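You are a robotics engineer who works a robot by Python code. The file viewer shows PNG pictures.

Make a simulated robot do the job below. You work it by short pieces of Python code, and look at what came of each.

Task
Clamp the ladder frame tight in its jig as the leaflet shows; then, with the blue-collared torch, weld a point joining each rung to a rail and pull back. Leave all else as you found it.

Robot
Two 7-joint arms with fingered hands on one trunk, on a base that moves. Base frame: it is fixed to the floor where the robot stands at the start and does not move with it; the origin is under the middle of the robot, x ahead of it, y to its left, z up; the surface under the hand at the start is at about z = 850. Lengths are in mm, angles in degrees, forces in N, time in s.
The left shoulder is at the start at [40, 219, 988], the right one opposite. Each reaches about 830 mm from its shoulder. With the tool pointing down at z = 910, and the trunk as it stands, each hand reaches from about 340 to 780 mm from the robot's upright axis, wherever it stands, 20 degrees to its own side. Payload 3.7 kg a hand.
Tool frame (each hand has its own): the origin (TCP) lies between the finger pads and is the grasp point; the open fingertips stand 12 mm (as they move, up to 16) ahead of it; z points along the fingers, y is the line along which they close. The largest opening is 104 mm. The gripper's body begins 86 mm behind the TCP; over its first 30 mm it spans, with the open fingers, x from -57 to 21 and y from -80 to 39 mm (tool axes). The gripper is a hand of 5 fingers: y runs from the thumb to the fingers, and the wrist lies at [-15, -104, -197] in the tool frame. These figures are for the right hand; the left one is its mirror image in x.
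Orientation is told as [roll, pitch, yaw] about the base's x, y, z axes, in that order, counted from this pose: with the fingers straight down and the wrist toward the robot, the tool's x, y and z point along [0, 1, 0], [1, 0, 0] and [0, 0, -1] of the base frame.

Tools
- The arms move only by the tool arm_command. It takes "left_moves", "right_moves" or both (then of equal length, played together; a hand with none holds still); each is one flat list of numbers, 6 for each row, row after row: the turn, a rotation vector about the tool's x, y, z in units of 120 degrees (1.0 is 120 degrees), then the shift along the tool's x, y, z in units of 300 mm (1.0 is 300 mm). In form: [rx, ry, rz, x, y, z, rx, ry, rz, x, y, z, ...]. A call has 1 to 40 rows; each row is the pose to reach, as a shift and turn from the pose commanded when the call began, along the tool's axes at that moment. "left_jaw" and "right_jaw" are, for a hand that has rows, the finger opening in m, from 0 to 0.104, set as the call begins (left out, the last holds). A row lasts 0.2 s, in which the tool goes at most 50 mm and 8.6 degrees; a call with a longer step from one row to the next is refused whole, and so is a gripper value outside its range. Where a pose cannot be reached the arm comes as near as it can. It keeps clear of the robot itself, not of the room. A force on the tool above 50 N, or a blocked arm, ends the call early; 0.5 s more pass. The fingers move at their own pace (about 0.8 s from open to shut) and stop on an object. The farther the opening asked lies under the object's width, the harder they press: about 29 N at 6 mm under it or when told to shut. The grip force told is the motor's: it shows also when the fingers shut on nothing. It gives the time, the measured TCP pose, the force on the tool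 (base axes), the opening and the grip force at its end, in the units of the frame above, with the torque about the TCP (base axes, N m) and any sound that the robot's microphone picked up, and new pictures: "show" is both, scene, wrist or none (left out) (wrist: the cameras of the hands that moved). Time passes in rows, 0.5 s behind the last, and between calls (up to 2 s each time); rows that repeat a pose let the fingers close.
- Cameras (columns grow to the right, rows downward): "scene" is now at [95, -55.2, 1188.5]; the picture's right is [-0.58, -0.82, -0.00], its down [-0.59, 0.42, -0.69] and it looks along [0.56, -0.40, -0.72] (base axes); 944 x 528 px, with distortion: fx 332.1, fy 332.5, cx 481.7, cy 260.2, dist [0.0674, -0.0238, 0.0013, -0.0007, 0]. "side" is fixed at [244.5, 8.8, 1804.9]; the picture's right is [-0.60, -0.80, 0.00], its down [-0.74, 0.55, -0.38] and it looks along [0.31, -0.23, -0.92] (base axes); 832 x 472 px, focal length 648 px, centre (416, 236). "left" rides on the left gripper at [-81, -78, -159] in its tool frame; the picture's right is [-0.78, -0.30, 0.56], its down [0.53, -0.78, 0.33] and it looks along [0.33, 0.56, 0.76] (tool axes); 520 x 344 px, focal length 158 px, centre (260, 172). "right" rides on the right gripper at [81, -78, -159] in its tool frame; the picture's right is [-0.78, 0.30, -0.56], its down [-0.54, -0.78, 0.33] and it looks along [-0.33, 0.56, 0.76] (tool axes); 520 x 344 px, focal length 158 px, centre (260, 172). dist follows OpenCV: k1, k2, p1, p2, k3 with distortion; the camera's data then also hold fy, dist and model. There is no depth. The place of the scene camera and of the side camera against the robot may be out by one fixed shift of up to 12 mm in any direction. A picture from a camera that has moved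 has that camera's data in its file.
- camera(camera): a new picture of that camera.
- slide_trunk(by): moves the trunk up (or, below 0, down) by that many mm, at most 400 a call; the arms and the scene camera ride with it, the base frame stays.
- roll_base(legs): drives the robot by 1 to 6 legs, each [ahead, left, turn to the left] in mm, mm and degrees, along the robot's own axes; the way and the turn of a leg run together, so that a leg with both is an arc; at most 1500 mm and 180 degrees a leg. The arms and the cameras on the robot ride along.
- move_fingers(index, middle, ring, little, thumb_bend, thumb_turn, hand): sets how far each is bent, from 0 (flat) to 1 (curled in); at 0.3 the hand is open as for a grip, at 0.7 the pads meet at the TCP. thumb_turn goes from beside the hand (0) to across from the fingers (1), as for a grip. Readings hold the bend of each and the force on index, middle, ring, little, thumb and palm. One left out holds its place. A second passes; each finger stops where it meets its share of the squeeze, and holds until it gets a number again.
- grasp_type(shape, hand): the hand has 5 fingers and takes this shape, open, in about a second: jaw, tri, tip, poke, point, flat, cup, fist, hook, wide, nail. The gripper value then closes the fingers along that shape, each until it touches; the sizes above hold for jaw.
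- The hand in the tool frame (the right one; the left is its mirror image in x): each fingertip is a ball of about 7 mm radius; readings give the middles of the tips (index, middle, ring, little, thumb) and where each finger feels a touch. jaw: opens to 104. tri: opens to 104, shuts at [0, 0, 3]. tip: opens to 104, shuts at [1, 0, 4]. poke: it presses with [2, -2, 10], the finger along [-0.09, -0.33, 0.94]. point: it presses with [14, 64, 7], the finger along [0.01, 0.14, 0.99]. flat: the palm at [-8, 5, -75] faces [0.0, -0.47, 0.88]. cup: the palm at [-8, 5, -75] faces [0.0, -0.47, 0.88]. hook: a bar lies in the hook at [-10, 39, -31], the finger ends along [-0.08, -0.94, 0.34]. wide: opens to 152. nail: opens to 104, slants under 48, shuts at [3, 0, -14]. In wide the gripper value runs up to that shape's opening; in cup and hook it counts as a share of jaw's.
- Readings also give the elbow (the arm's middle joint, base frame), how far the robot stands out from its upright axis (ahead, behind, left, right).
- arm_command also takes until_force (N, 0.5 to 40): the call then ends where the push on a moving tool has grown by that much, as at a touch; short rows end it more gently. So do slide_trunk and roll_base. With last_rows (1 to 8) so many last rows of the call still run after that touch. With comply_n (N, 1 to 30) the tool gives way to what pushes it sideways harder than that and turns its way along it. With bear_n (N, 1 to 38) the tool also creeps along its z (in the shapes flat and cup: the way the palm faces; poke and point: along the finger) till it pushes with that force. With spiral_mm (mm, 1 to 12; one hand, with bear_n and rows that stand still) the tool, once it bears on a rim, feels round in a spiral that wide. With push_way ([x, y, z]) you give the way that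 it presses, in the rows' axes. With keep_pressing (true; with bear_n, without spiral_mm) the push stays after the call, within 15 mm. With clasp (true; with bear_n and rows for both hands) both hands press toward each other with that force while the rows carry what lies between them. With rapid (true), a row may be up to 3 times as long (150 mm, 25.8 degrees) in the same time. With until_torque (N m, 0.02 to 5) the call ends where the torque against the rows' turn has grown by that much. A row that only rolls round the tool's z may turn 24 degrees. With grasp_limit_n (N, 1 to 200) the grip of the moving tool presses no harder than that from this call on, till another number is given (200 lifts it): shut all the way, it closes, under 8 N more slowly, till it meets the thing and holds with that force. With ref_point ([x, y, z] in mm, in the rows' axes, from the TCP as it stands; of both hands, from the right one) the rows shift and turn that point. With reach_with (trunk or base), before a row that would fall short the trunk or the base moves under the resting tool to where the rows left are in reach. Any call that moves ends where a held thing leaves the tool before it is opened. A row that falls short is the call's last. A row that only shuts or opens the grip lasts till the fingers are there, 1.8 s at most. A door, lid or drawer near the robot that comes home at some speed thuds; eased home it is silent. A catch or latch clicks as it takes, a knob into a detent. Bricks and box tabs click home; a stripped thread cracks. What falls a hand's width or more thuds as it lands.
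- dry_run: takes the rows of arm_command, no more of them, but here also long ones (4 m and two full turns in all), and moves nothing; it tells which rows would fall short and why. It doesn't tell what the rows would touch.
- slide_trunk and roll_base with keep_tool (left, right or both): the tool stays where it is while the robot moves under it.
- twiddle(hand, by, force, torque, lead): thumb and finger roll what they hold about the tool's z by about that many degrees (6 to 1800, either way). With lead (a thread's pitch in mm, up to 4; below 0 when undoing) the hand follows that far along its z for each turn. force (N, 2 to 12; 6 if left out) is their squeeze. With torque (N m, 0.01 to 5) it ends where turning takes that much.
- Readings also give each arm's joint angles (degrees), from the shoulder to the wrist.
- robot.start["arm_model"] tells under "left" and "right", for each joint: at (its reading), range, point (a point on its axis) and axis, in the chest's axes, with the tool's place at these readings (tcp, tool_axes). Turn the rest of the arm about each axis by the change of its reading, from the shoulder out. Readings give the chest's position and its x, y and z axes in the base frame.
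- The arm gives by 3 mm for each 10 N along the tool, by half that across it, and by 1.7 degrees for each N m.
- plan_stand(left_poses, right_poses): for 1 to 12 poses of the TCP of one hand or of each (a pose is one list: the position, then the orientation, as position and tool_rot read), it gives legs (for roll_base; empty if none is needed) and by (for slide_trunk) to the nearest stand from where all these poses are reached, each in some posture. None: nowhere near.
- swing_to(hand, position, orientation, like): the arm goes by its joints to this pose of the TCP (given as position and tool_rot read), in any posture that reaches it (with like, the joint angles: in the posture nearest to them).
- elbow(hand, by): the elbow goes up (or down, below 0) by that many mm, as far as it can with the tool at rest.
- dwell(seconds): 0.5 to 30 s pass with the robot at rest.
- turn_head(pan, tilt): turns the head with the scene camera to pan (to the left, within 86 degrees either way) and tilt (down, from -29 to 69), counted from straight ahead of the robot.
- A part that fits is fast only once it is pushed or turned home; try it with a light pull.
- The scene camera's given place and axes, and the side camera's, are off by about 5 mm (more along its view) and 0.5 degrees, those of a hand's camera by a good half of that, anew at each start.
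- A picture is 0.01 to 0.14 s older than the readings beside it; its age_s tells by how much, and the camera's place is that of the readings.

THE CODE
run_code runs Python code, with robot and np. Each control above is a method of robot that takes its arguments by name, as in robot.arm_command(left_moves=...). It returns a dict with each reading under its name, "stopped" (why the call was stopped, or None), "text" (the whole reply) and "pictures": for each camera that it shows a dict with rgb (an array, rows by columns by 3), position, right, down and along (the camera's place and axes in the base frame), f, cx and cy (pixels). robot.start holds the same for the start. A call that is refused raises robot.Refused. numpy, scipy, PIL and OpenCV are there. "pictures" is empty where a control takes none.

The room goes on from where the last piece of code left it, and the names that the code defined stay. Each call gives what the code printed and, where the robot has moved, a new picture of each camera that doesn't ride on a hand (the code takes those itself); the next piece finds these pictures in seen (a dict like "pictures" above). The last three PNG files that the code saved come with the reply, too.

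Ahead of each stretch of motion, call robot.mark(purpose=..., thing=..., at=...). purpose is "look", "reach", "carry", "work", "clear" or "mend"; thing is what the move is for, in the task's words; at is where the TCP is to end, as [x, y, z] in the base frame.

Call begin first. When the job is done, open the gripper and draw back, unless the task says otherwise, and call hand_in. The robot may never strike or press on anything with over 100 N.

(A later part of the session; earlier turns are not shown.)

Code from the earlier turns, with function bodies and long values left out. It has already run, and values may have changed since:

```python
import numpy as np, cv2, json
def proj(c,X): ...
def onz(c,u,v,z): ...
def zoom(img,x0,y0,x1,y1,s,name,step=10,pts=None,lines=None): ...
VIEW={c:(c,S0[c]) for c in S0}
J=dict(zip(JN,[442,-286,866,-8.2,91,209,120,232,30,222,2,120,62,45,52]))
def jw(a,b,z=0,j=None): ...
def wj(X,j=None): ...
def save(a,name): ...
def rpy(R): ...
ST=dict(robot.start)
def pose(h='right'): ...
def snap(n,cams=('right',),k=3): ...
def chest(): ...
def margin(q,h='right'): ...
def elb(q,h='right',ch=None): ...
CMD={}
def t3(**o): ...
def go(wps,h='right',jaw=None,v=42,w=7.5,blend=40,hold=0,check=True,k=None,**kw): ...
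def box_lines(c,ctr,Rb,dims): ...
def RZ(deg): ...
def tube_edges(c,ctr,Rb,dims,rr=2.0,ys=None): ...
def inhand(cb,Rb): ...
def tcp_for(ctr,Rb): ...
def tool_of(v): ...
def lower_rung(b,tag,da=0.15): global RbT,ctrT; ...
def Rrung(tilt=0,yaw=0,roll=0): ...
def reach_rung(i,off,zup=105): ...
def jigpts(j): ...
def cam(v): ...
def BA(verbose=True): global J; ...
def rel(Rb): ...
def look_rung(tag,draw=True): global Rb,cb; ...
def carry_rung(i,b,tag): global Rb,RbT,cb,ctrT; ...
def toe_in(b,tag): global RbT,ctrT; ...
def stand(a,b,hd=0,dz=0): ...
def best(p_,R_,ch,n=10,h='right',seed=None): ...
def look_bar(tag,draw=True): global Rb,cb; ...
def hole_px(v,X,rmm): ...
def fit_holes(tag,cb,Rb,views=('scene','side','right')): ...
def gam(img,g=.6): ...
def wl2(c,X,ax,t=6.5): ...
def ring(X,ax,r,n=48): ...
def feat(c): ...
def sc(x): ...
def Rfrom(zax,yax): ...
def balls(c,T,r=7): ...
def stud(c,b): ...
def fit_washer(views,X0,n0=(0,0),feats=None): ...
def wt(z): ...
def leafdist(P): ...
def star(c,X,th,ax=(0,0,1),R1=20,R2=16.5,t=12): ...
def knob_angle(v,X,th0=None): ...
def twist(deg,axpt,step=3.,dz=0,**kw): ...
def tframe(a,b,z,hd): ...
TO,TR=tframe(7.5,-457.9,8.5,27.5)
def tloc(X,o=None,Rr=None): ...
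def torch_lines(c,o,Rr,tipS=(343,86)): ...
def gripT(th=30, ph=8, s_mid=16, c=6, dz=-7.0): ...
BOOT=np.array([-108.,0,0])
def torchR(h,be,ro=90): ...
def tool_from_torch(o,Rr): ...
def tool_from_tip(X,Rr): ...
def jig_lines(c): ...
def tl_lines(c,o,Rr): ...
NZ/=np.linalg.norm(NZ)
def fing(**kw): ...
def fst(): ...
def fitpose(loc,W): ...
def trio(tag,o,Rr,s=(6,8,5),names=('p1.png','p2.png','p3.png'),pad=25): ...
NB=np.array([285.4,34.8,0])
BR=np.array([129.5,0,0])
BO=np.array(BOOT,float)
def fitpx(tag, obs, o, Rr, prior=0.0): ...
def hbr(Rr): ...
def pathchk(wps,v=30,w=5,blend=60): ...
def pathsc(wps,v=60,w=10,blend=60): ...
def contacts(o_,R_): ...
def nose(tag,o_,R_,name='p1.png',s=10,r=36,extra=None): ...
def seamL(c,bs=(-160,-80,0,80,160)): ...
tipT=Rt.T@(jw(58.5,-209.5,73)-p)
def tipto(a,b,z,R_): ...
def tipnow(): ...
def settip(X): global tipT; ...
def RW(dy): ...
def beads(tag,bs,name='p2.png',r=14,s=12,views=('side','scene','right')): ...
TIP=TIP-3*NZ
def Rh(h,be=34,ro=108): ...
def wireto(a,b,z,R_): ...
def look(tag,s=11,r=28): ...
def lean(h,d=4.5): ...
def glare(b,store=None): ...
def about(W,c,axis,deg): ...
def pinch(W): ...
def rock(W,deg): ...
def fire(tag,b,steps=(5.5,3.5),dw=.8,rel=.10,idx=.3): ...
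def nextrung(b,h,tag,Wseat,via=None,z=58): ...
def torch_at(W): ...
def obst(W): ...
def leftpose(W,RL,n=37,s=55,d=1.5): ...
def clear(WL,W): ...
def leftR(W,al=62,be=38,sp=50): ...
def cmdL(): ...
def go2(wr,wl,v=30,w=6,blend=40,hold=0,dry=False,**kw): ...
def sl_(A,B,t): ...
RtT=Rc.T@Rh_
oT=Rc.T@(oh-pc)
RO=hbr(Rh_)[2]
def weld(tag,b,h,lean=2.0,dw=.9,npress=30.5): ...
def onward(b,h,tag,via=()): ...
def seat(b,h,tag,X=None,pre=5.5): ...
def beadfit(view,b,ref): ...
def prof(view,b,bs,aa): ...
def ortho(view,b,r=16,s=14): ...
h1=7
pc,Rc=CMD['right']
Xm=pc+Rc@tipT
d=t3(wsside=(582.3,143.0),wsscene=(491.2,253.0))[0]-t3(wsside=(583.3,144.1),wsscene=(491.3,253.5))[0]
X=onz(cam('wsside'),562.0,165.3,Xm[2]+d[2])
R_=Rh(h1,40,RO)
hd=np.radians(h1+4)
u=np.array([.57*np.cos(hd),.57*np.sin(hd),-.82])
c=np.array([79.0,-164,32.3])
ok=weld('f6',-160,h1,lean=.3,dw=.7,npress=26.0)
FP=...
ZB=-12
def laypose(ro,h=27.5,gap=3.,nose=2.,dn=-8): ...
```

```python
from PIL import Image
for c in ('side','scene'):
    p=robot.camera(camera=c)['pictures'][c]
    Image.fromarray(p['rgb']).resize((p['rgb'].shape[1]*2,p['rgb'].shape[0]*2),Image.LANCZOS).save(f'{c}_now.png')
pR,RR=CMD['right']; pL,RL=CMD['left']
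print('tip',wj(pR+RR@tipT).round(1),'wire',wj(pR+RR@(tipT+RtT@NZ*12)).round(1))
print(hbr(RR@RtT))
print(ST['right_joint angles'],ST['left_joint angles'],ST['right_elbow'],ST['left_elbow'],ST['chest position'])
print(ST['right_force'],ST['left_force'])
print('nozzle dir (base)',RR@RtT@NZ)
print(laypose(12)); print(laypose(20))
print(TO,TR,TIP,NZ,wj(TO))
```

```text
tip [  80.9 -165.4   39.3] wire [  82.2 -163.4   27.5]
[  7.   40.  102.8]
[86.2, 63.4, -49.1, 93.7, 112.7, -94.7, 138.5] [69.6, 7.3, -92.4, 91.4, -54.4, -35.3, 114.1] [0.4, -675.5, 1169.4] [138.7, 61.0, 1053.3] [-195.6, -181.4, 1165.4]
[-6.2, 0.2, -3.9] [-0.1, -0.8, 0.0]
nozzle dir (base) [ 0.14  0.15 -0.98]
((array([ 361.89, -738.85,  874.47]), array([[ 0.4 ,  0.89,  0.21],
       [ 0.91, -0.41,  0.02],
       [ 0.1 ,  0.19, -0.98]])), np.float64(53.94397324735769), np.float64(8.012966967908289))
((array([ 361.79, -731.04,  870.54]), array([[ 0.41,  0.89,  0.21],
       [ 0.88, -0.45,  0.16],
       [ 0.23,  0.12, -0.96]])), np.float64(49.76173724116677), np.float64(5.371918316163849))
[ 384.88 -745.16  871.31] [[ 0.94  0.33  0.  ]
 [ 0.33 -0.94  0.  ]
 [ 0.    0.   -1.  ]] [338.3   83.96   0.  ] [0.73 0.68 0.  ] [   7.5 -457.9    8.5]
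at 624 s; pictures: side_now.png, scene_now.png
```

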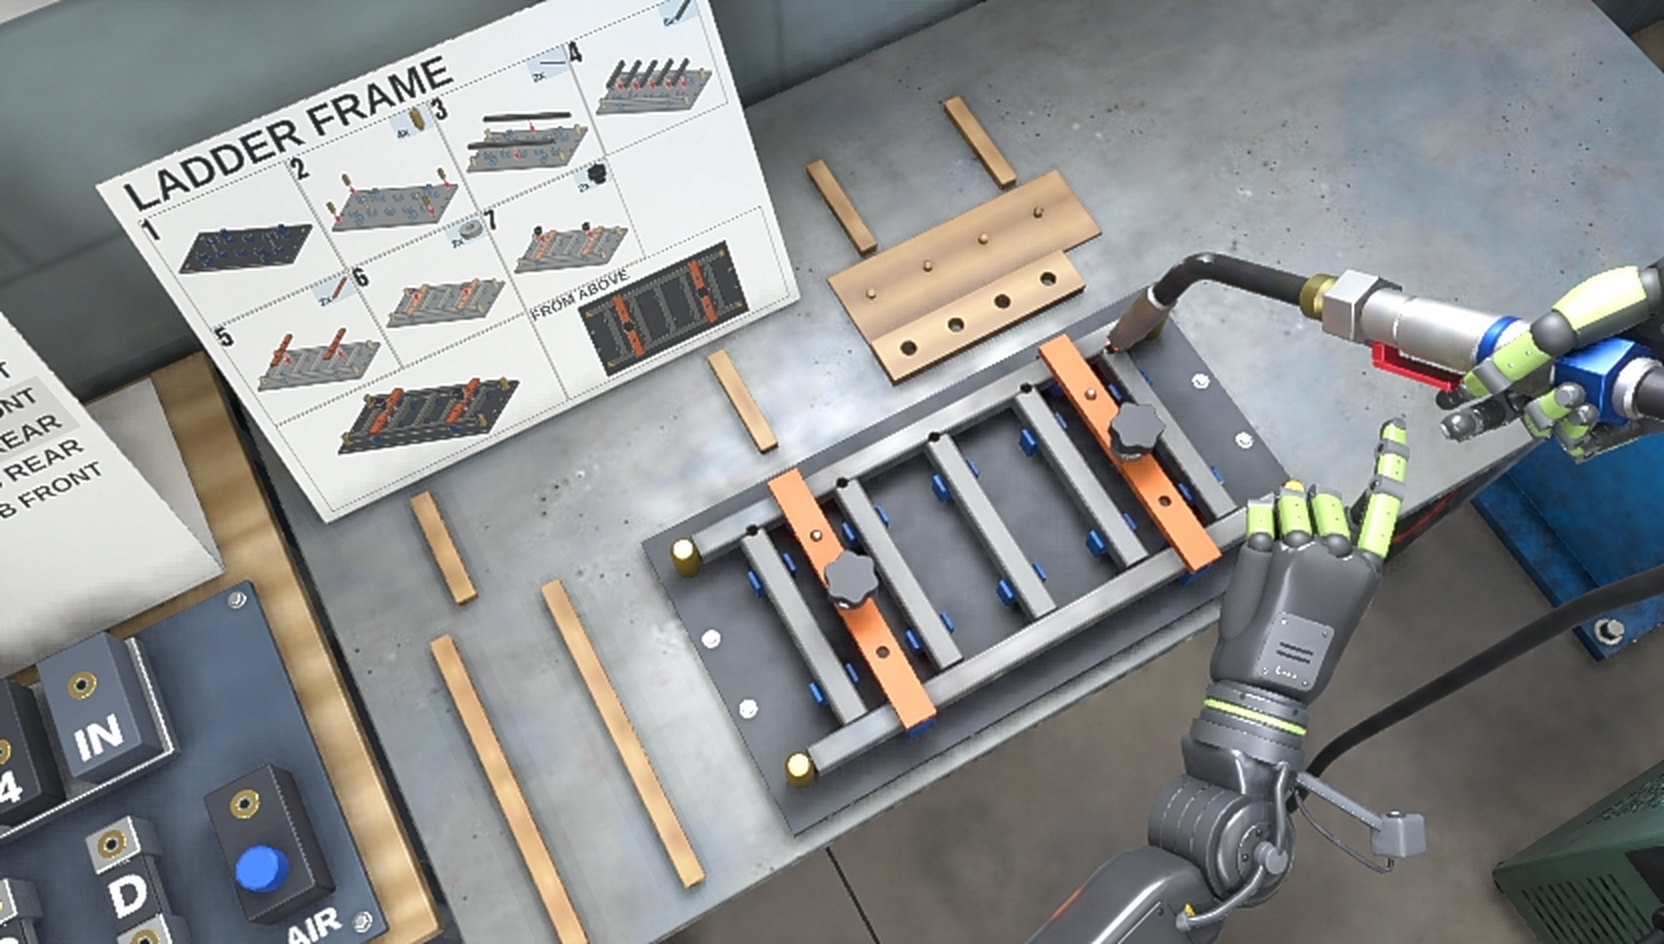

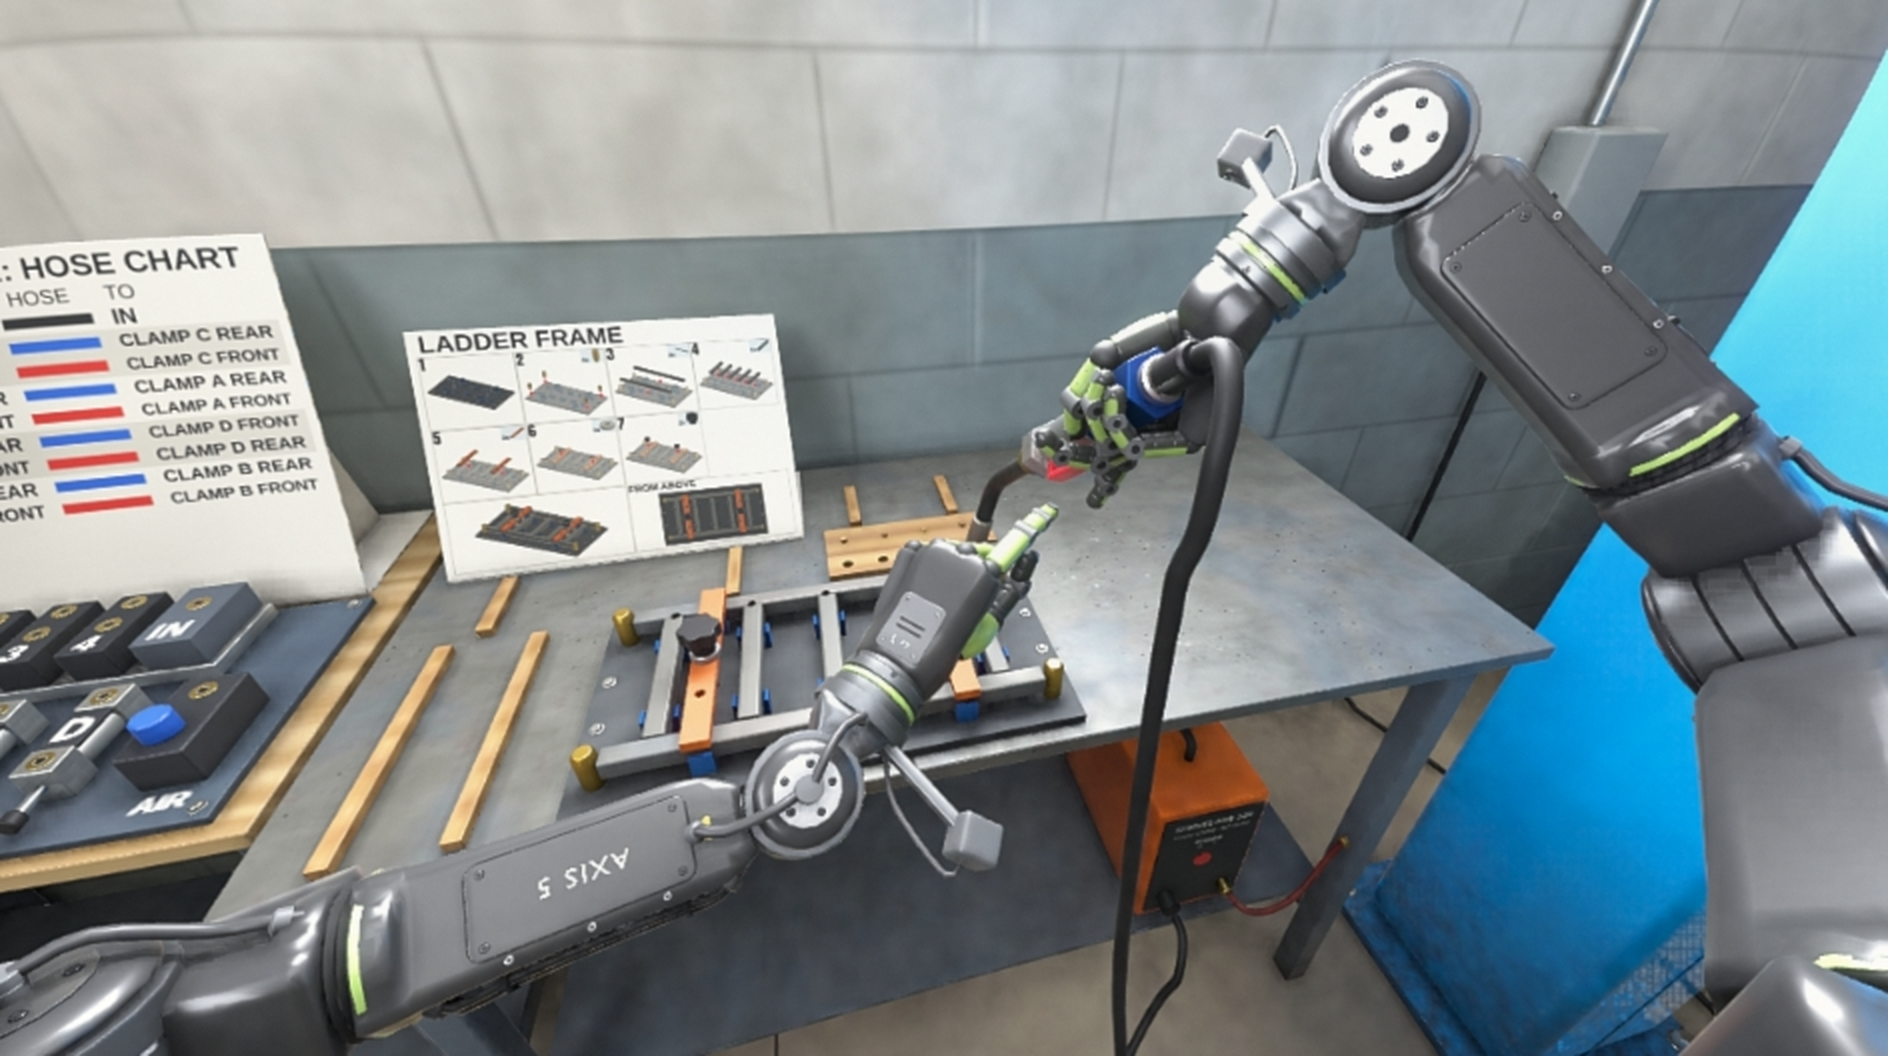

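```python
def jd(a,b,z): return jw(a,b,z)-jw(0,0,0)
pR,RR=CMD['right']; pL,RL=CMD['left']
wr=[(pR+jd(-7,1,24),RR),(pR+jd(-25,-5,85),RR)]
wl=[(pL+jd(-5,25,0),RL),(pL+jd(-40,200,40),RL),(np.array([230,60,1130.]),RL)]
try:
    r=go2(wr,wl,v=30,w=6,blend=30,dry=True)
    print(r if not isinstance(r,dict) else r.get('text'))
except Exception as e:
    import traceback; traceback.print_exc()
```

```text
19 every row is in reach
left fingertips at the last pose, as now bent (base frame): [[224.0, 30.0, 1187.0], [201.0, 111.0, 1146.0], [209.0, 124.0, 1148.0], [217.0, 135.0, 1150.0], [201.0, 58.0, 1167.0]]
right fingertips at the last pose, as now bent (base frame): [[268.0, -488.0, 1192.0], [250.0, -429.0, 1265.0], [225.0, -454.0, 1311.0], [214.0, -456.0, 1305.0], [261.0, -460.0, 1262.0]]
[[48.0, 110.0], [56.0, 111.0], [70.0, 116.0], [91.0, 123.0], [115.0, 129.0], [141.0, 136.0], [169.0, 142.0], [196.0, 149.0], [224.0, 154.0], [252.0, 159.0], [280.0, 164.0], [309.0, 168.0], [338.0, 173.0], [366.0, 178.0], [395.0, 183.0], [423.0, 187.0], [450.0, 192.0], [467.0, 195.0], [473.0, 196.0]]
([(array([ 283.67, -428.23, 1194.34]), array([[ 0.96,  0.07,  0.26],
       [-0.23, -0.28,  0.93],
       [ 0.13, -0.96, -0.25]])), (array([ 283.22, -428.09, 1195.93]), array([[ 0.96,  0.07,  0.26],
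       [-0.23, -0.28,  0.93],
       [ 0.13, -0.96, -0.25]])), (array([ 282.47, -427.87, 1198.59]), array([[ 0.96,  0.07,  0.26],
       [-0.23, -0.28,  0.93],
       [ 0.13, -0.96, -0.25]])), (array([ 281.42, -427.56, 1202.31]), array([[ 0.96,  0.07,  0.26],
       [-0.23, -0.28,  0.93],
       [ 0.13, -0.96, -0.25]])), (array([ 280.06, -427.17, 1207.09]), array([[ 0.96,  0.07,  0.26],
       [-0.23, -0.28,  0.93],
       [ 0.13, -0.96, -0.25]])), (array([ 278.39, -426.83, 1212.94]), array([[ 0.96,  0.07,  0.26],
       [-0.23, -0.28,  0.93],
       [ 0.13, -0.96, -0.25]])), (array([ 276.43, -426.68, 1219.61]), array([[ 0.96,  0.07,  0.26],
       [-0.23, -0.28,  0.93],
       [ 0.13, -0.96, -0.25]])), (array([ 274.42, -426.78, 1226.33]), array([[ 0.96,  0.07,  0.26],
       [-0.23, -0.28,  0.93],
       [ 0.13, -0.96, -0.25]])), (array([ 272.37, -427.12, 1233.03]), array([[ 0.96,  0.07,  0.26],
       [-0.23, -0.28,  0.93],
       [ 0.13, -0.96, -0.25]])), (array([ 270.32, -427.49, 1239.73]), array([[ 0.96,  0.07,  0.26],
       [-0.23, -0.28,  0.93],
       [ 0.13, -0.96, -0.25]])), (array([ 268.27, -427.86, 1246.43]), array([[ 0.96,  0.07,  0.26],
       [-0.23, -0.28,  0.93],
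       [ 0.13, -0.96, -0.25]])), (array([ 266.22, -428.23, 1253.13]), array([[ 0.96,  0.07,  0.26],
       [-0.23, -0.28,  0.93],
       [ 0.13, -0.96, -0.25]])), (array([ 264.19, -428.59, 1259.77]), array([[ 0.96,  0.07,  0.26],
       [-0.23, -0.28,  0.93],
       [ 0.13, -0.96, -0.25]])), (array([ 262.41, -428.91, 1265.58]), array([[ 0.96,  0.07,  0.26],
       [-0.23, -0.28,  0.93],
       [ 0.13, -0.96, -0.25]])), (array([ 260.95, -429.18, 1270.34]), array([[ 0.96,  0.07,  0.26],
       [-0.23, -0.28,  0.93],
       [ 0.13, -0.96, -0.25]])), (array([ 259.82, -429.38, 1274.05]), array([[ 0.96,  0.07,  0.26],
       [-0.23, -0.28,  0.93],
       [ 0.13, -0.96, -0.25]])), (array([ 259.01, -429.53, 1276.69]), array([[ 0.96,  0.07,  0.26],
       [-0.23, -0.28,  0.93],
       [ 0.13, -0.96, -0.25]])), (array([ 258.52, -429.62, 1278.28]), array([[ 0.96,  0.07,  0.26],
       [-0.23, -0.28,  0.93],
       [ 0.13, -0.96, -0.25]])), (array([ 258.36, -429.64, 1278.81]), array([[ 0.96,  0.07,  0.26],
       [-0.23, -0.28,  0.93],
       [ 0.13, -0.96, -0.25]]))], [(array([ 302.02, -414.36, 1044.45]), array([[ 0.8 ,  0.13,  0.58],
       [ 0.59, -0.36, -0.72],
       [ 0.12,  0.92, -0.37]])), (array([ 301.05, -396.36, 1045.01]), array([[ 0.8 ,  0.13,  0.58],
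       [ 0.59, -0.36, -0.72],
       [ 0.12,  0.92, -0.37]])), (array([ 299.54, -368.4 , 1050.4 ]), array([[ 0.8 ,  0.13,  0.58],
       [ 0.59, -0.36, -0.72],
       [ 0.12,  0.92, -0.37]])), (array([ 297.96, -339.17, 1056.96]), array([[ 0.8 ,  0.13,  0.58],
       [ 0.59, -0.36, -0.72],
       [ 0.12,  0.92, -0.37]])), (array([ 296.38, -309.94, 1063.52]), array([[ 0.8 ,  0.13,  0.58],
       [ 0.59, -0.36, -0.72],
       [ 0.12,  0.92, -0.37]])), (array([ 294.8 , -280.71, 1070.09]), array([[ 0.8 ,  0.13,  0.58],
       [ 0.59, -0.36, -0.72],
       [ 0.12,  0.92, -0.37]])), (array([ 293.22, -251.48, 1076.65]), array([[ 0.8 ,  0.13,  0.58],
       [ 0.59, -0.36, -0.72],
       [ 0.12,  0.92, -0.37]])), (array([ 290.84, -222.24, 1082.92]), array([[ 0.8 ,  0.13,  0.58],
       [ 0.59, -0.36, -0.72],
       [ 0.12,  0.92, -0.37]])), (array([ 286.07, -193.13, 1088.32]), array([[ 0.8 ,  0.13,  0.58],
       [ 0.59, -0.36, -0.72],
       [ 0.12,  0.92, -0.37]])), (array([ 279.71, -164.21, 1093.09]), array([[ 0.8 ,  0.13,  0.58],
       [ 0.59, -0.36, -0.72],
       [ 0.12,  0.92, -0.37]])), (array([ 273.3 , -135.29, 1097.85]), array([[ 0.8 ,  0.13,  0.58],
       [ 0.59, -0.36, -0.72],
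       [ 0.12,  0.92, -0.37]])), (array([ 266.88, -106.37, 1102.61]), array([[ 0.8 ,  0.13,  0.58],
       [ 0.59, -0.36, -0.72],
       [ 0.12,  0.92, -0.37]])), (array([ 260.47,  -77.45, 1107.37]), array([[ 0.8 ,  0.13,  0.58],
       [ 0.59, -0.36, -0.72],
       [ 0.12,  0.92, -0.37]])), (array([ 254.06,  -48.53, 1112.13]), array([[ 0.8 ,  0.13,  0.58],
       [ 0.59, -0.36, -0.72],
       [ 0.12,  0.92, -0.37]])), (array([ 247.65,  -19.62, 1116.89]), array([[ 0.8 ,  0.13,  0.58],
       [ 0.59, -0.36, -0.72],
       [ 0.12,  0.92, -0.37]])), (array([ 241.24,    9.3 , 1121.65]), array([[ 0.8 ,  0.13,  0.58],
       [ 0.59, -0.36, -0.72],
       [ 0.12,  0.92, -0.37]])), (array([ 235.14,   36.81, 1126.18]), array([[ 0.8 ,  0.13,  0.58],
       [ 0.59, -0.36, -0.72],
       [ 0.12,  0.92, -0.37]])), (array([ 231.29,   54.2 , 1129.05]), array([[ 0.8 ,  0.13,  0.58],
       [ 0.59, -0.36, -0.72],
       [ 0.12,  0.92, -0.37]])), (array([ 230.,   60., 1130.]), array([[ 0.8 ,  0.13,  0.58],
       [ 0.59, -0.36, -0.72],
       [ 0.12,  0.92, -0.37]]))])
at 624 s; pictures: scene, side
```

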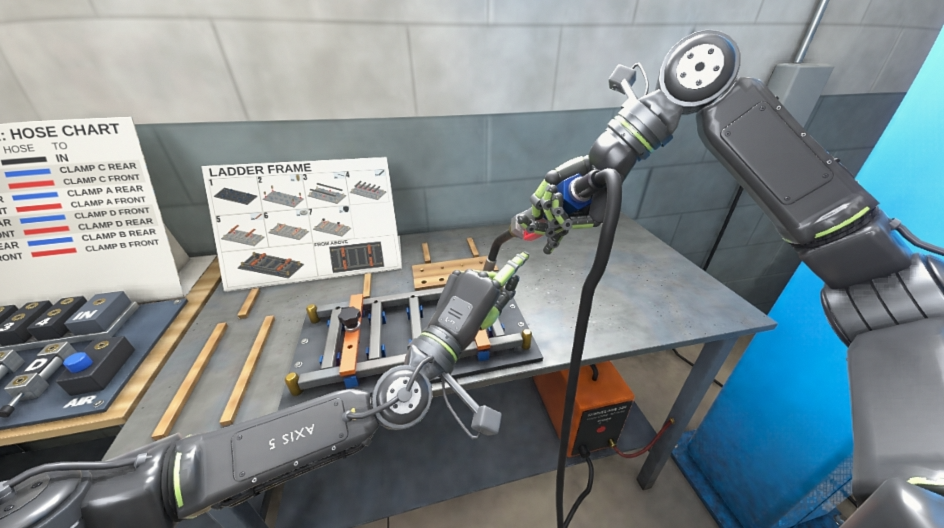

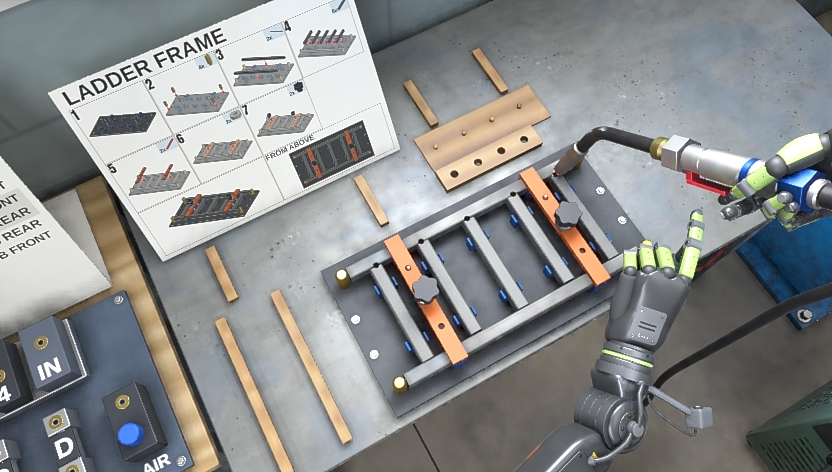

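```python
robot.mark(purpose='clear',thing='blue-collared torch (pull back from the weld)',at=[float(x) for x in wr[-1][0].round(0)])
r=go2(wr,wl,v=30,w=6,blend=30)
fst()
snap('pb',('side','scene','right'))
beads('pb',[-160,-80,0,80,160])
```

```text
t 629.5 | jig [-161.4 -162.8  416.8] rot [ 28.8  73.4 -66.9] F [0.8, -0.2, -10.9] T [0.5, 0.04, 0.0] gap 60.3 grip 25.2 ff [0.0, 15.3, 6.1, 6.1, 16.0, 6.7]  
     {'right_touch': [None, [-6.7, 33.2, -54.5], [-30.1, 14.0, -52.0], [-32.6, -18.4, -42.8], [1.9, -17.0, -67.0]]}
t 629.5 | jig [-261.4  318.3  267.9] rot [ 17.5 -67.2 -61.6] F [0.1, 0.0, -1.0] T [-0.02, 0.0, 0.01] gap 0.0 grip 0.0 ff [0.0, 0.0, 0.1, 0.1, 0.0, 0.0]  
     {'right_touch': [None, [-6.7, 33.2, -54.5], [-30.1, 14.0, -52.0], [-32.6, -18.4, -42.8], [1.9, -17.0, -67.0]]}
   bend [0.0, 0.67, 0.89, 0.88, 0.89, 0.94] tips [[9.7, 99.8, -30.0], [-11.2, 12.8, 2.2], [-22.8, -26.3, -37.9], [-33.9, -19.9, -42.0], [5.8, 26.1, -23.5]]
   touch [None, [-6.7, 33.2, -54.5], [-30.1, 14.0, -52.0], [-32.6, -18.4, -42.8], [1.9, -17.0, -67.0]]
at 630 s; pictures: scene, side, p2.png
```

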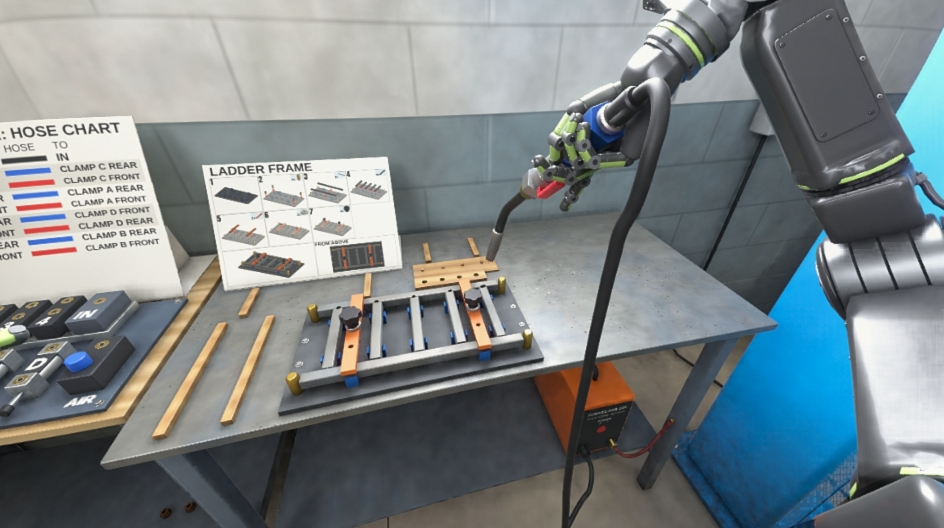

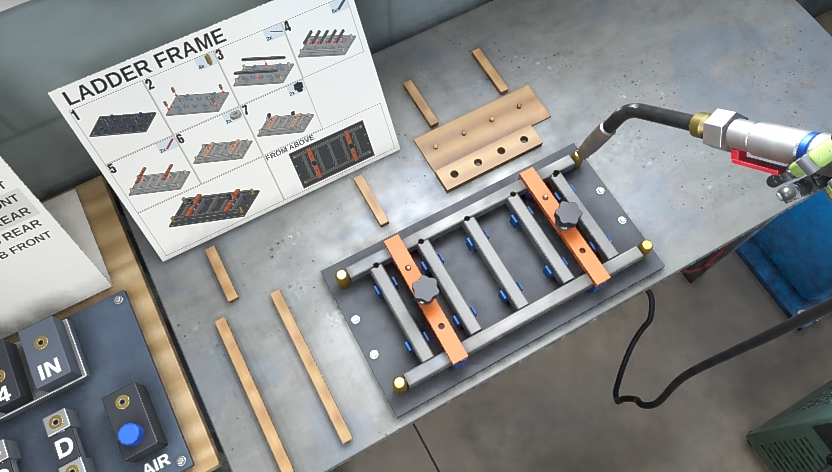

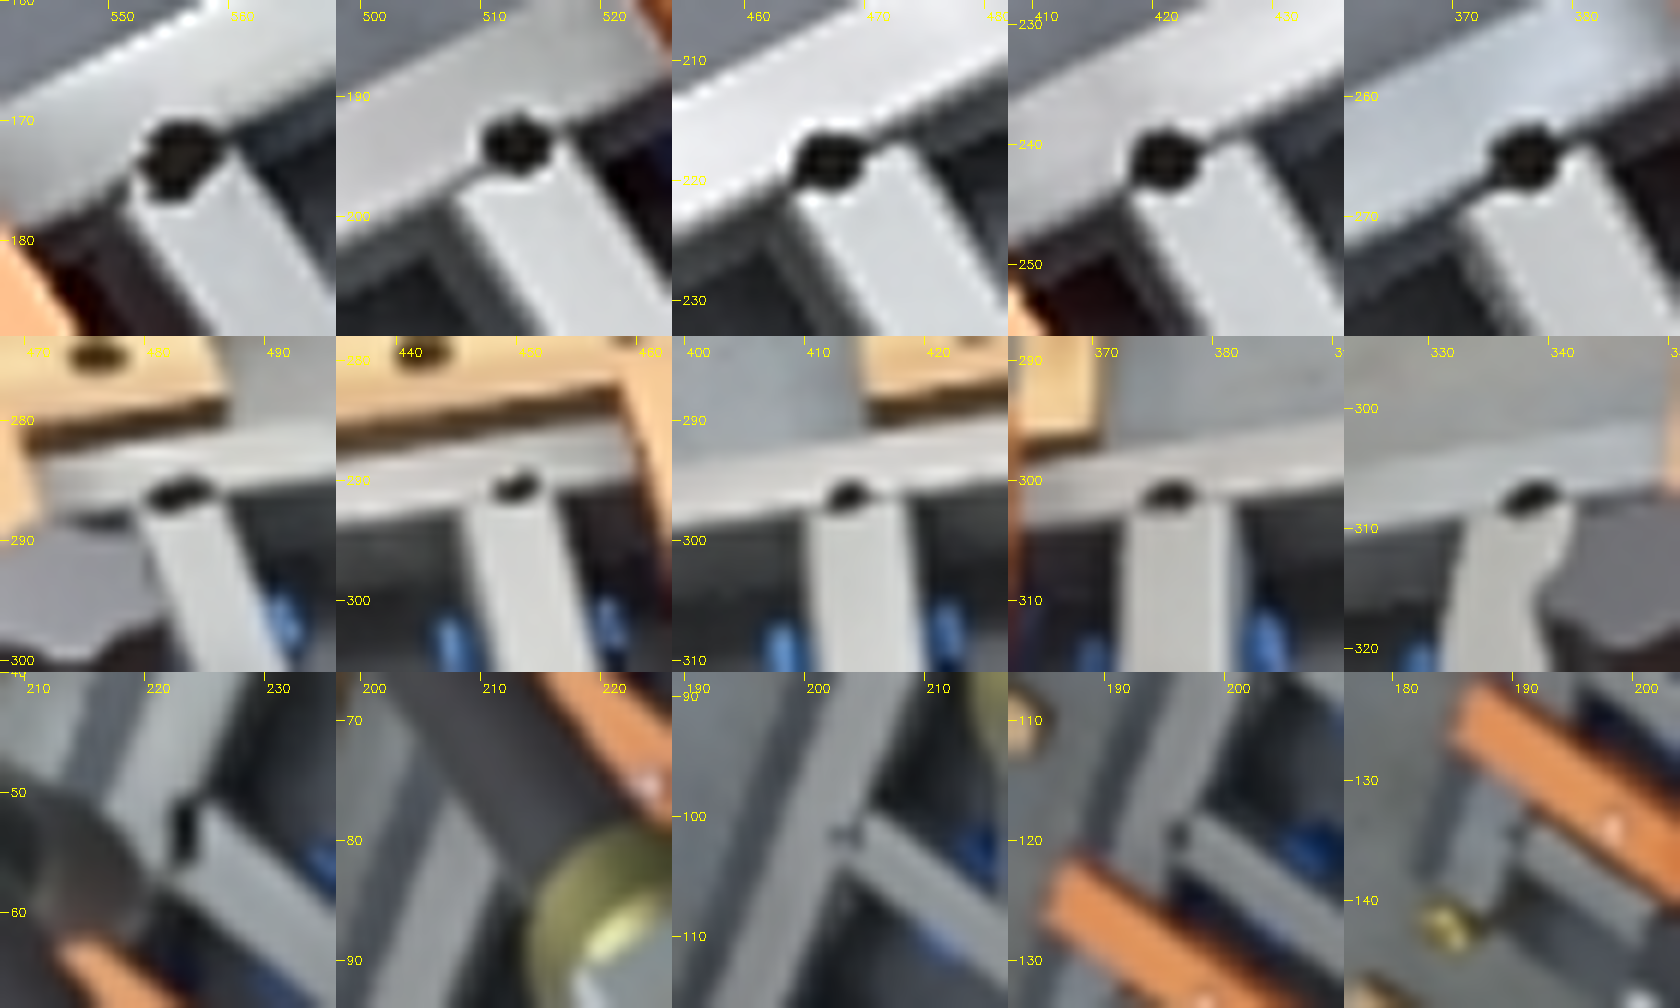

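```python
print(FP,ZB)
W,dz,be=laypose(20)
print(wj(W[0]).round(1),rpy(W[1]),dz,be)
hov=(W[0]+np.array([0,0,45.]),W[1])
mid=tool_from_torch(jw(-100,-320,295),torchR(13,16,52))
print('mid',wj(mid[0]).round(0),rpy(mid[1]))
pathchk([mid,hov],v=30,w=6,blend=80)
```

```text
[[-11.   13.    2. ]
 [-13.   30.    8. ]
 [-11.   59.    4. ]
 [-25.5   9.   -4. ]
 [-26.   20.    0. ]
 [-27.   35.    5. ]
 [-28.   60.    0. ]
 [-43.   10.  -12. ]
 [-43.   35.  -10. ]
 [  6.   25.  -23. ]
 [ 10.    0.    0.5]
 [  8.   -8.    3. ]
 [  4.  -30.    6. ]
 [  0.  -60.    2. ]
 [ 10.  100.  -30. ]] -12
[ -17.4 -447.2    7.7] [ 13.69  -6.99 -26.88] 49.76173724116677 5.371918316163849
mid [-134. -288.  263.] [ 26.93  23.52 -45.51]
0 tcp [-161. -166.  413.] tip [  62. -175.  121.] hbr [  7.2  39.2 101.3] q [  98.   59.  -47.   87.  115. -106.  143.] m 9 0.1 elb [  17. -662. 1202.]
1 tcp [-159. -175.  402.] tip [  75. -190.  120.] hbr [ 6.8 37.5 97.4] q [  97.   60.  -47.   87.  113. -107.  138.] m 8 0.0 elb [  14. -664. 1200.]
2 tcp [-156. -187.  387.] tip [  93. -210.  118.] hbr [ 6.5 34.9 91.8] q [  96.   61.  -48.   88.  110. -108.  131.] m 7 0.0 elb [  10. -667. 1196.]
3 tcp [-153. -200.  371.] tip [ 111. -229.  118.] hbr [ 6.5 32.3 86.4] q [  95.   62.  -48.   88.  107. -109.  124.] m 6 0.0 elb [   5. -670. 1193.]
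4 tcp [-150. -213.  355.] tip [ 129. -245.  119.] hbr [ 6.8 29.7 81.2] q [  94.   63.  -49.   89.  104. -109.  117.] m 6 0.0 elb [  -1. -674. 1189.]
5 tcp [-148. -226.  339.] tip [ 146. -260.  121.] hbr [ 7.4 27.2 76. ] q [  93.   65.  -49.   91.  101. -108.  111.] m 7 0.0 elb [  -8. -678. 1185.]
6 tcp [-145. -239.  324.] tip [ 162. -272.  124.] hbr [ 8.1 24.7 70.9] q [  91.   67.  -50.   92.   98. -107.  104.] m 8 0.0 elb [ -16. -682. 1181.]
7 tcp [-141. -252.  307.] tip [ 177. -283.  127.] hbr [ 9.1 22.3 65.9] q [  90.   68.  -51.   94.   95. -105.   98.] m 10 0.0 elb [ -25. -687. 1177.]
8 tcp [-137. -267.  289.] tip [ 192. -293.  129.] hbr [10.4 19.9 61. ] q [  88.   71.  -51.   96.   91. -102.   92.] m 13 0.0 elb [ -35. -692. 1173.]
9 tcp [-131. -282.  270.] tip [ 208. -301.  129.] hbr [11.8 17.7 56. ] q [ 85.  73. -52.  97.  88. -98.  86.] m 17 0.0 elb [ -46. -696. 1168.]
10 tcp [-123. -299.  248.] tip [ 224. -310.  127.] hbr [13.4 15.5 51.2] q [ 82.  75. -53.  98.  85. -93.  79.] m 22 0.0 elb [ -59. -700. 1164.]
11 tcp [-113. -316.  226.] tip [ 240. -318.  122.] hbr [15.  13.7 46.8] q [ 79.  77. -55.  98.  82. -87.  74.] m 28 0.0 elb [ -69. -703. 1161.]
12 tcp [-101. -333.  204.] tip [ 255. -325.  115.] hbr [16.5 12.2 43.1] q [ 77.  79. -56.  97.  80. -81.  68.] m 34 0.0 elb [ -76. -705. 1157.]
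13 tcp [ -89. -350.  182.] tip [ 270. -333.  106.] hbr [17.9 11.  39.8] q [ 74.  79. -57.  96.  78. -75.  64.] m 40 0.0 elb [ -81. -706. 1154.]
14 tcp [ -77. -366.  160.] tip [ 284. -340.   96.] hbr [19.4  9.8 36.5] q [ 71.  80. -59.  94.  76. -69.  59.] m 46 0.0 elb [ -84. -707. 1151.]
15 tcp [ -65. -383.  138.] tip [ 297. -346.   87.] hbr [21.   8.7 33.2] q [ 69.  80. -60.  91.  75. -63.  55.] m 52 0.0 elb [ -85. -707. 1148.]
16 tcp [ -53. -399.  116.] tip [ 309. -351.   76.] hbr [22.6  7.7 29.8] q [ 66.  80. -62.  88.  73. -57.  50.] m 56 0.0 elb [ -84. -706. 1143.]
17 tcp [ -40. -416.   94.] tip [ 321. -356.   65.] hbr [24.2  6.8 26.5] q [ 64.  79. -63.  84.  72. -51.  46.] m 60 0.0 elb [ -80. -705. 1138.]
18 tcp [ -28. -432.   73.] tip [ 331. -361.   54.] hbr [25.9  6.  23.1] q [ 62.  77. -64.  80.  72. -45.  41.] m 64 0.0 elb [ -75. -703. 1131.]
19 tcp [ -20. -443.   58.] tip [ 338. -364.   46.] hbr [27.1  5.5 20.8] q [ 60.  76. -65.  77.  73. -40.  37.] m 67 0.0 elb [ -71. -701. 1126.]
20 tcp [ -17. -447.   53.] tip [ 340. -365.   43.] hbr [27.5  5.4 20. ] q [ 60.  76. -65.  76.  73. -39.  35.] m 68 0.1 elb [ -69. -701. 1124.]
every row is in reach
right fingertips at the last pose, as now bent (base frame): [[446.0, -773.0, 959.0], [367.0, -748.0, 912.0], [319.0, -747.0, 943.0], [319.0, -760.0, 945.0], [380.0, -742.0, 942.0]]
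at 630 s; pictures: scene, side
```

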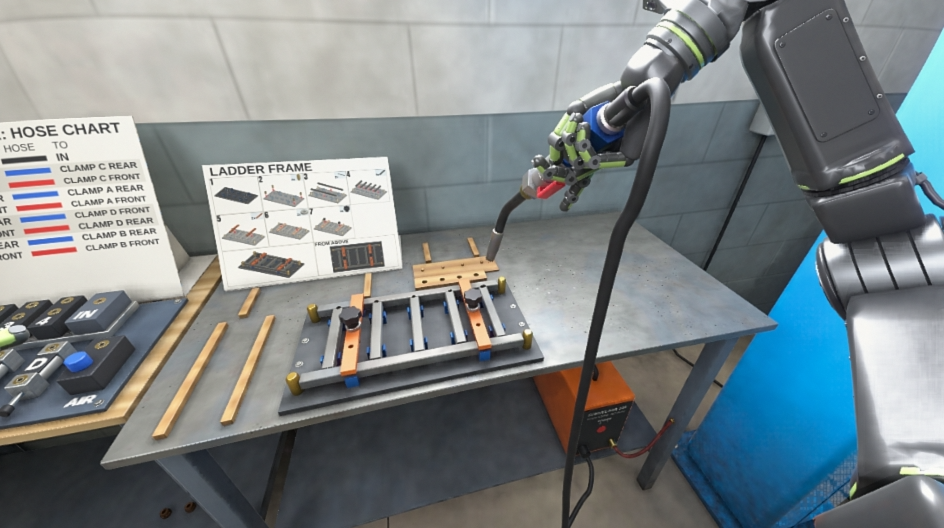

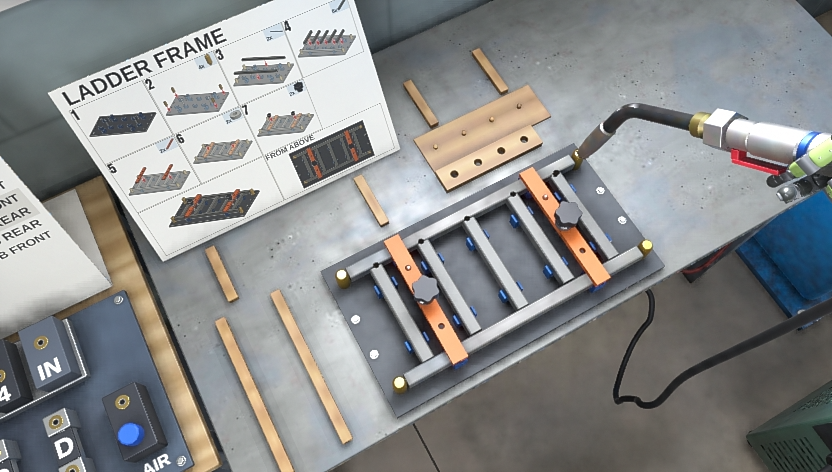

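```python
robot.mark(purpose='carry',thing='blue-collared torch',at=[float(x) for x in W[0].round(0)])
r=go([mid,hov],v=26,w=5.5,blend=80,k=0)
fst()
snap('hv',('side','scene','right'))
p_,R_=pose('right')
o_=p_+R_@oT; Rr_=R_@RtT
print(wj(o_).round(1),hbr(Rr_),wj(o_+Rr_@TIP).round(1))
trio('hv',o_,Rr_,s=(4,6,3))
```

```text
t 635.5 | jig [ -14.4 -446.3   54.9] rot [ 13.3  -6.9 -18.5] F [-1.3, 0.5, -10.8] T [0.06, 0.38, -0.05] gap 63.9 grip 17.4 ff [0.0, 5.9, 2.3, 4.0, 17.0, 5.7]  
     {'right_touch': [None, [-6.1, 33.7, -48.1], [-28.5, 12.3, -51.4], [-31.2, -21.0, -44.5], [5.0, 20.7, -25.1]]}
   bend [0.0, 0.69, 0.89, 0.88, 0.86, 0.95] tips [[9.7, 99.8, -30.0], [-10.4, 10.7, 2.1], [-23.6, -26.4, -39.0], [-34.1, -21.2, -43.2], [4.1, 22.1, -20.4]]
   touch [None, [-6.1, 33.7, -48.1], [-28.5, 12.3, -51.4], [-31.2, -21.0, -44.5], [5.0, 20.7, -25.1]]
[  10.6 -447.7  105.3] [27.6  5.7 19.8] [ 342.9 -363.    43.4]
at 636 s; pictures: scene, side, p1.png, p2.png, p3.png
```

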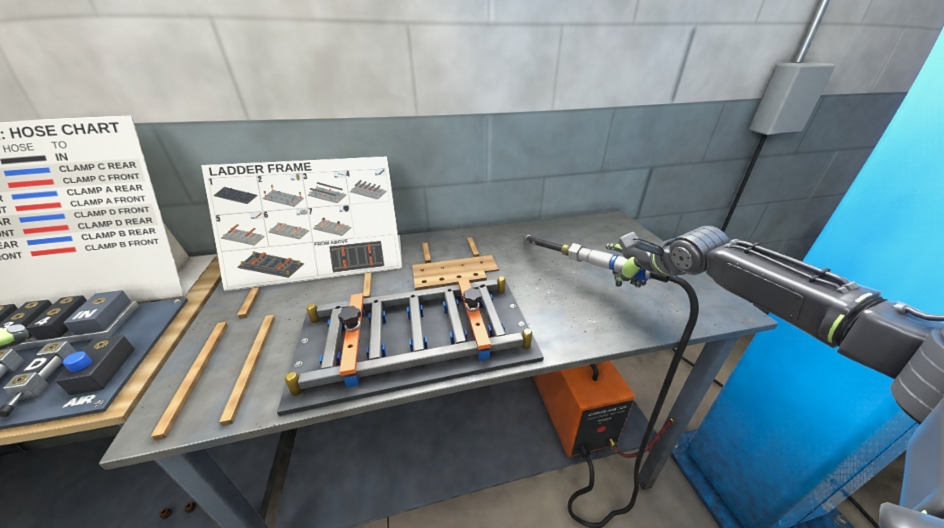

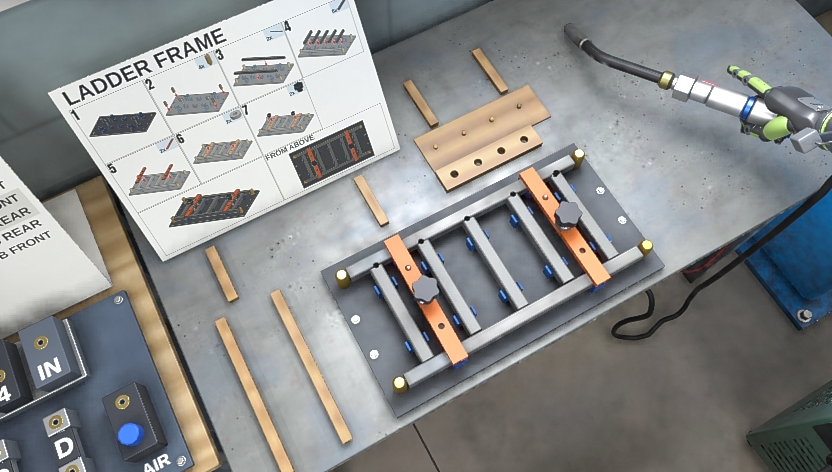

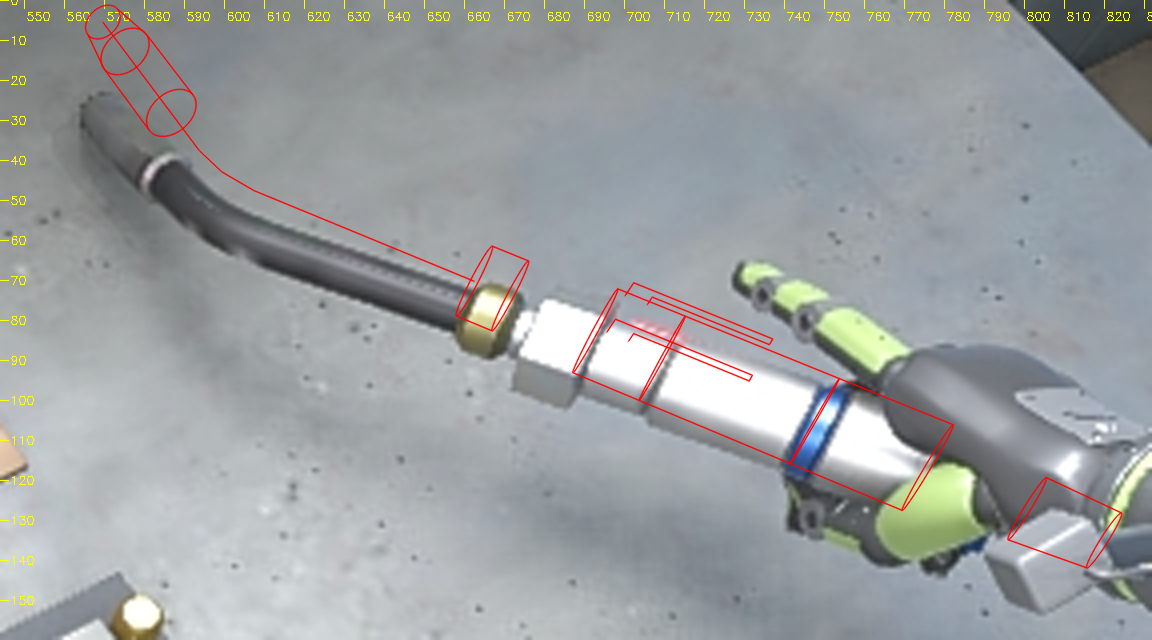

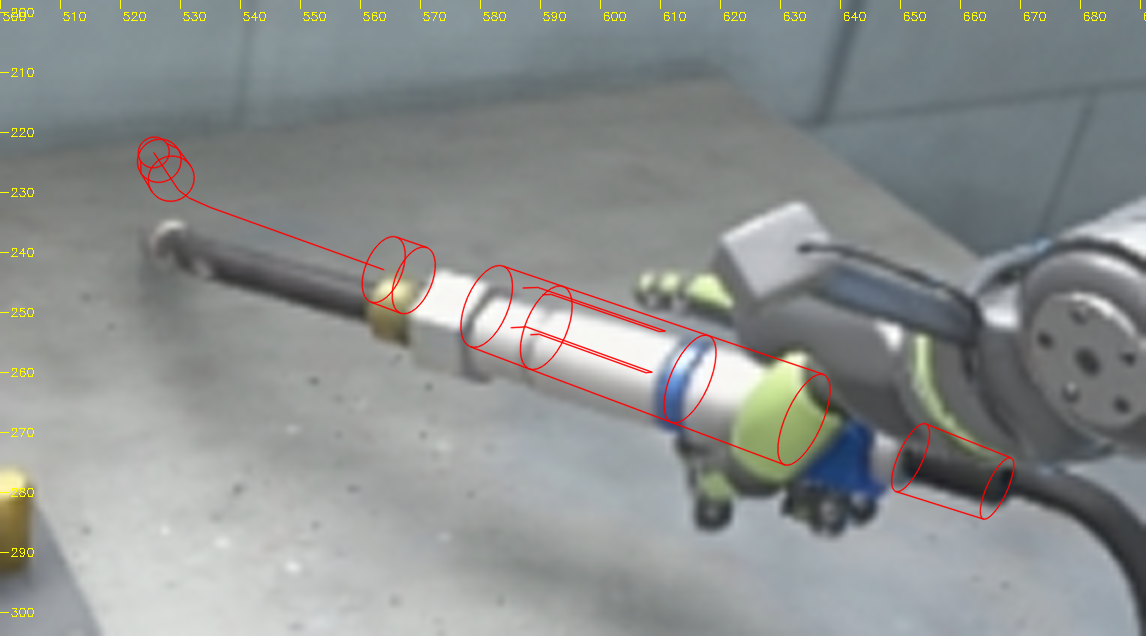

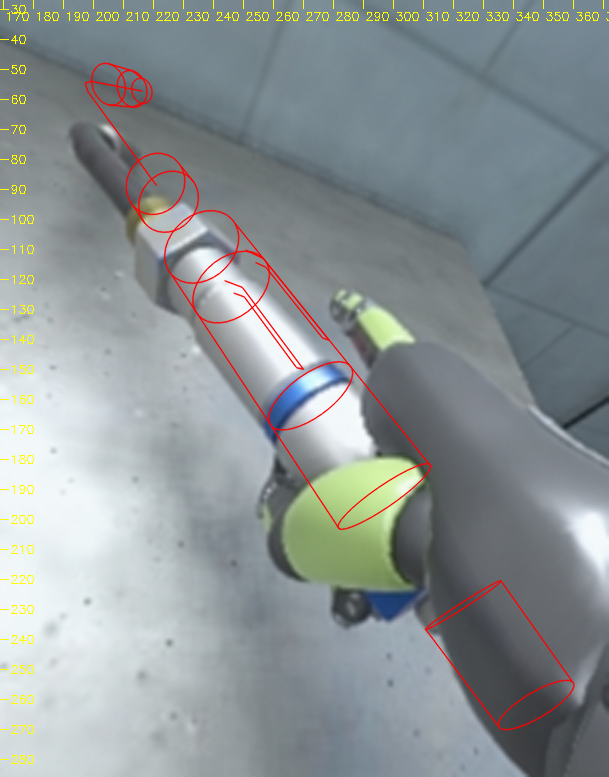

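```python
from scipy.optimize import least_squares
from scipy.spatial.transform import Rotation as Rot
print(NB,BR,BO,BOOT)
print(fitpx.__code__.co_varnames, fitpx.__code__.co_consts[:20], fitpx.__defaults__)
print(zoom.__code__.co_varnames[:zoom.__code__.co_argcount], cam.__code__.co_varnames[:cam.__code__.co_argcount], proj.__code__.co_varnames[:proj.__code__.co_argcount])
for c in ('side','scene','right'):
    C=cam('hv',c); print(c,[ (k,type(v).__name__) for k,v in C.items()] if isinstance(C,dict) else type(C))
```

```text
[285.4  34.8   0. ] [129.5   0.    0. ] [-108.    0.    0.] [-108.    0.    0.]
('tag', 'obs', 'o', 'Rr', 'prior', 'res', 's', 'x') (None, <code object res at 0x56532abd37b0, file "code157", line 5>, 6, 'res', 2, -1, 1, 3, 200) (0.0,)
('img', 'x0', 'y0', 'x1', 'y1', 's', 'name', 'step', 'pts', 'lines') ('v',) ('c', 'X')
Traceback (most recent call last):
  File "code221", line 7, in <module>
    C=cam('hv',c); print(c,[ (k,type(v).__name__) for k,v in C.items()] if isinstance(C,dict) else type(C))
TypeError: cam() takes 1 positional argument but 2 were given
at 636 s; pictures: none, as the robot has not moved
```

```python
print([k for k in VIEW.keys() if 'hv' in str(k)], type(VIEW[[k for k in VIEW.keys() if 'hv' in str(k)][0]]))
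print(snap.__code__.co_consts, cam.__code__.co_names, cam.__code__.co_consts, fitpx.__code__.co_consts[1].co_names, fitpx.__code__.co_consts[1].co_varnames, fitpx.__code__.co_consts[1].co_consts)
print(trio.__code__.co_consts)
```

```text
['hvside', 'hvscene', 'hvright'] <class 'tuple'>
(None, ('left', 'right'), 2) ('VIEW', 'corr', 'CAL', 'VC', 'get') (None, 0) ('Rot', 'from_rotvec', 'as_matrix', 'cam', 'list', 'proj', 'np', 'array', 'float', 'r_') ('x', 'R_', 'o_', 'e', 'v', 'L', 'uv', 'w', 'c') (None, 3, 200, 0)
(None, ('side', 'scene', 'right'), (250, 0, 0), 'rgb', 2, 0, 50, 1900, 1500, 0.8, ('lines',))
at 636 s; pictures: none, as the robot has not moved
```

```python
def fitT(tag,obs,o,Rr):
    Cs={v:cam(tag+v) for v in set(x[0] for x in obs)}
    def res(x):
        R_=Rot.from_rotvec(x[3:]/200).as_matrix()@Rr; o_=o+x[:3]; e=[]
        for v,L,uv,w in obs:
            q=np.array(proj(Cs[v],o_+R_@np.array(L,float))).ravel()[:2]
            e+=list((q-np.array(uv))*w)
        return np.r_[e,x*0.01]
    s=least_squares(res,np.zeros(6))
    print('res',res(s.x)[:-6].round(1))
    return o+s.x[:3],Rot.from_rotvec(s.x[3:]/200).as_matrix()@Rr
obs=[('side',(0,0,0),(747,107),1),('side',BR,(666,80),1),('side',NB,(582.5,43),1),('side',TIP,(568,27),0.5),
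     ('scene',(0,0,0),(613.5,262),1),('scene',BR,(565,250),1),('scene',NB,(528,237.5),1),
     ('right',BR,(213,98),0.5),('right',NB,(200,72),0.5),('right',(0,0,0),(267,163),0.3)]
o2,R2=fitT('hv',obs,o_,Rr_)
print(wj(o2).round(1),hbr(R2),'tip',wj(o2+R2@TIP).round(1),'wire',wj(o2+R2@(TIP+12*NZ)).round(1))
print('in tool',R_.T@(o2-p_),R_.T@R2)
trio('hv',o2,R2,s=(5,7,3))
print(ST['right_force'],ST['right_ft_torque'])
```

```text
res [ 0.2  1.2 -1.6  0.2  0.8  0.6 -0.3 -0.4  0.4 -0.4 -0.1 -1.2 -0.8  0.3  2.1  0.5  0.2 -0.6  0.6 -0.9]
[   6.1 -441.4  108.2] [27.7 11.4 24.5] tip [ 329.1 -357.9    7.3] wire [ 339.6 -360.8    2.2]
in tool [ 22.56  24.09 -46.82] [[ 0.62 -0.78 -0.04]
 [ 0.65  0.55 -0.53]
 [ 0.43  0.3   0.85]]
[-1.3, 0.5, -10.8] [0.06, 0.38, -0.05]
at 636 s; pictures: p1.png, p2.png, p3.png
```

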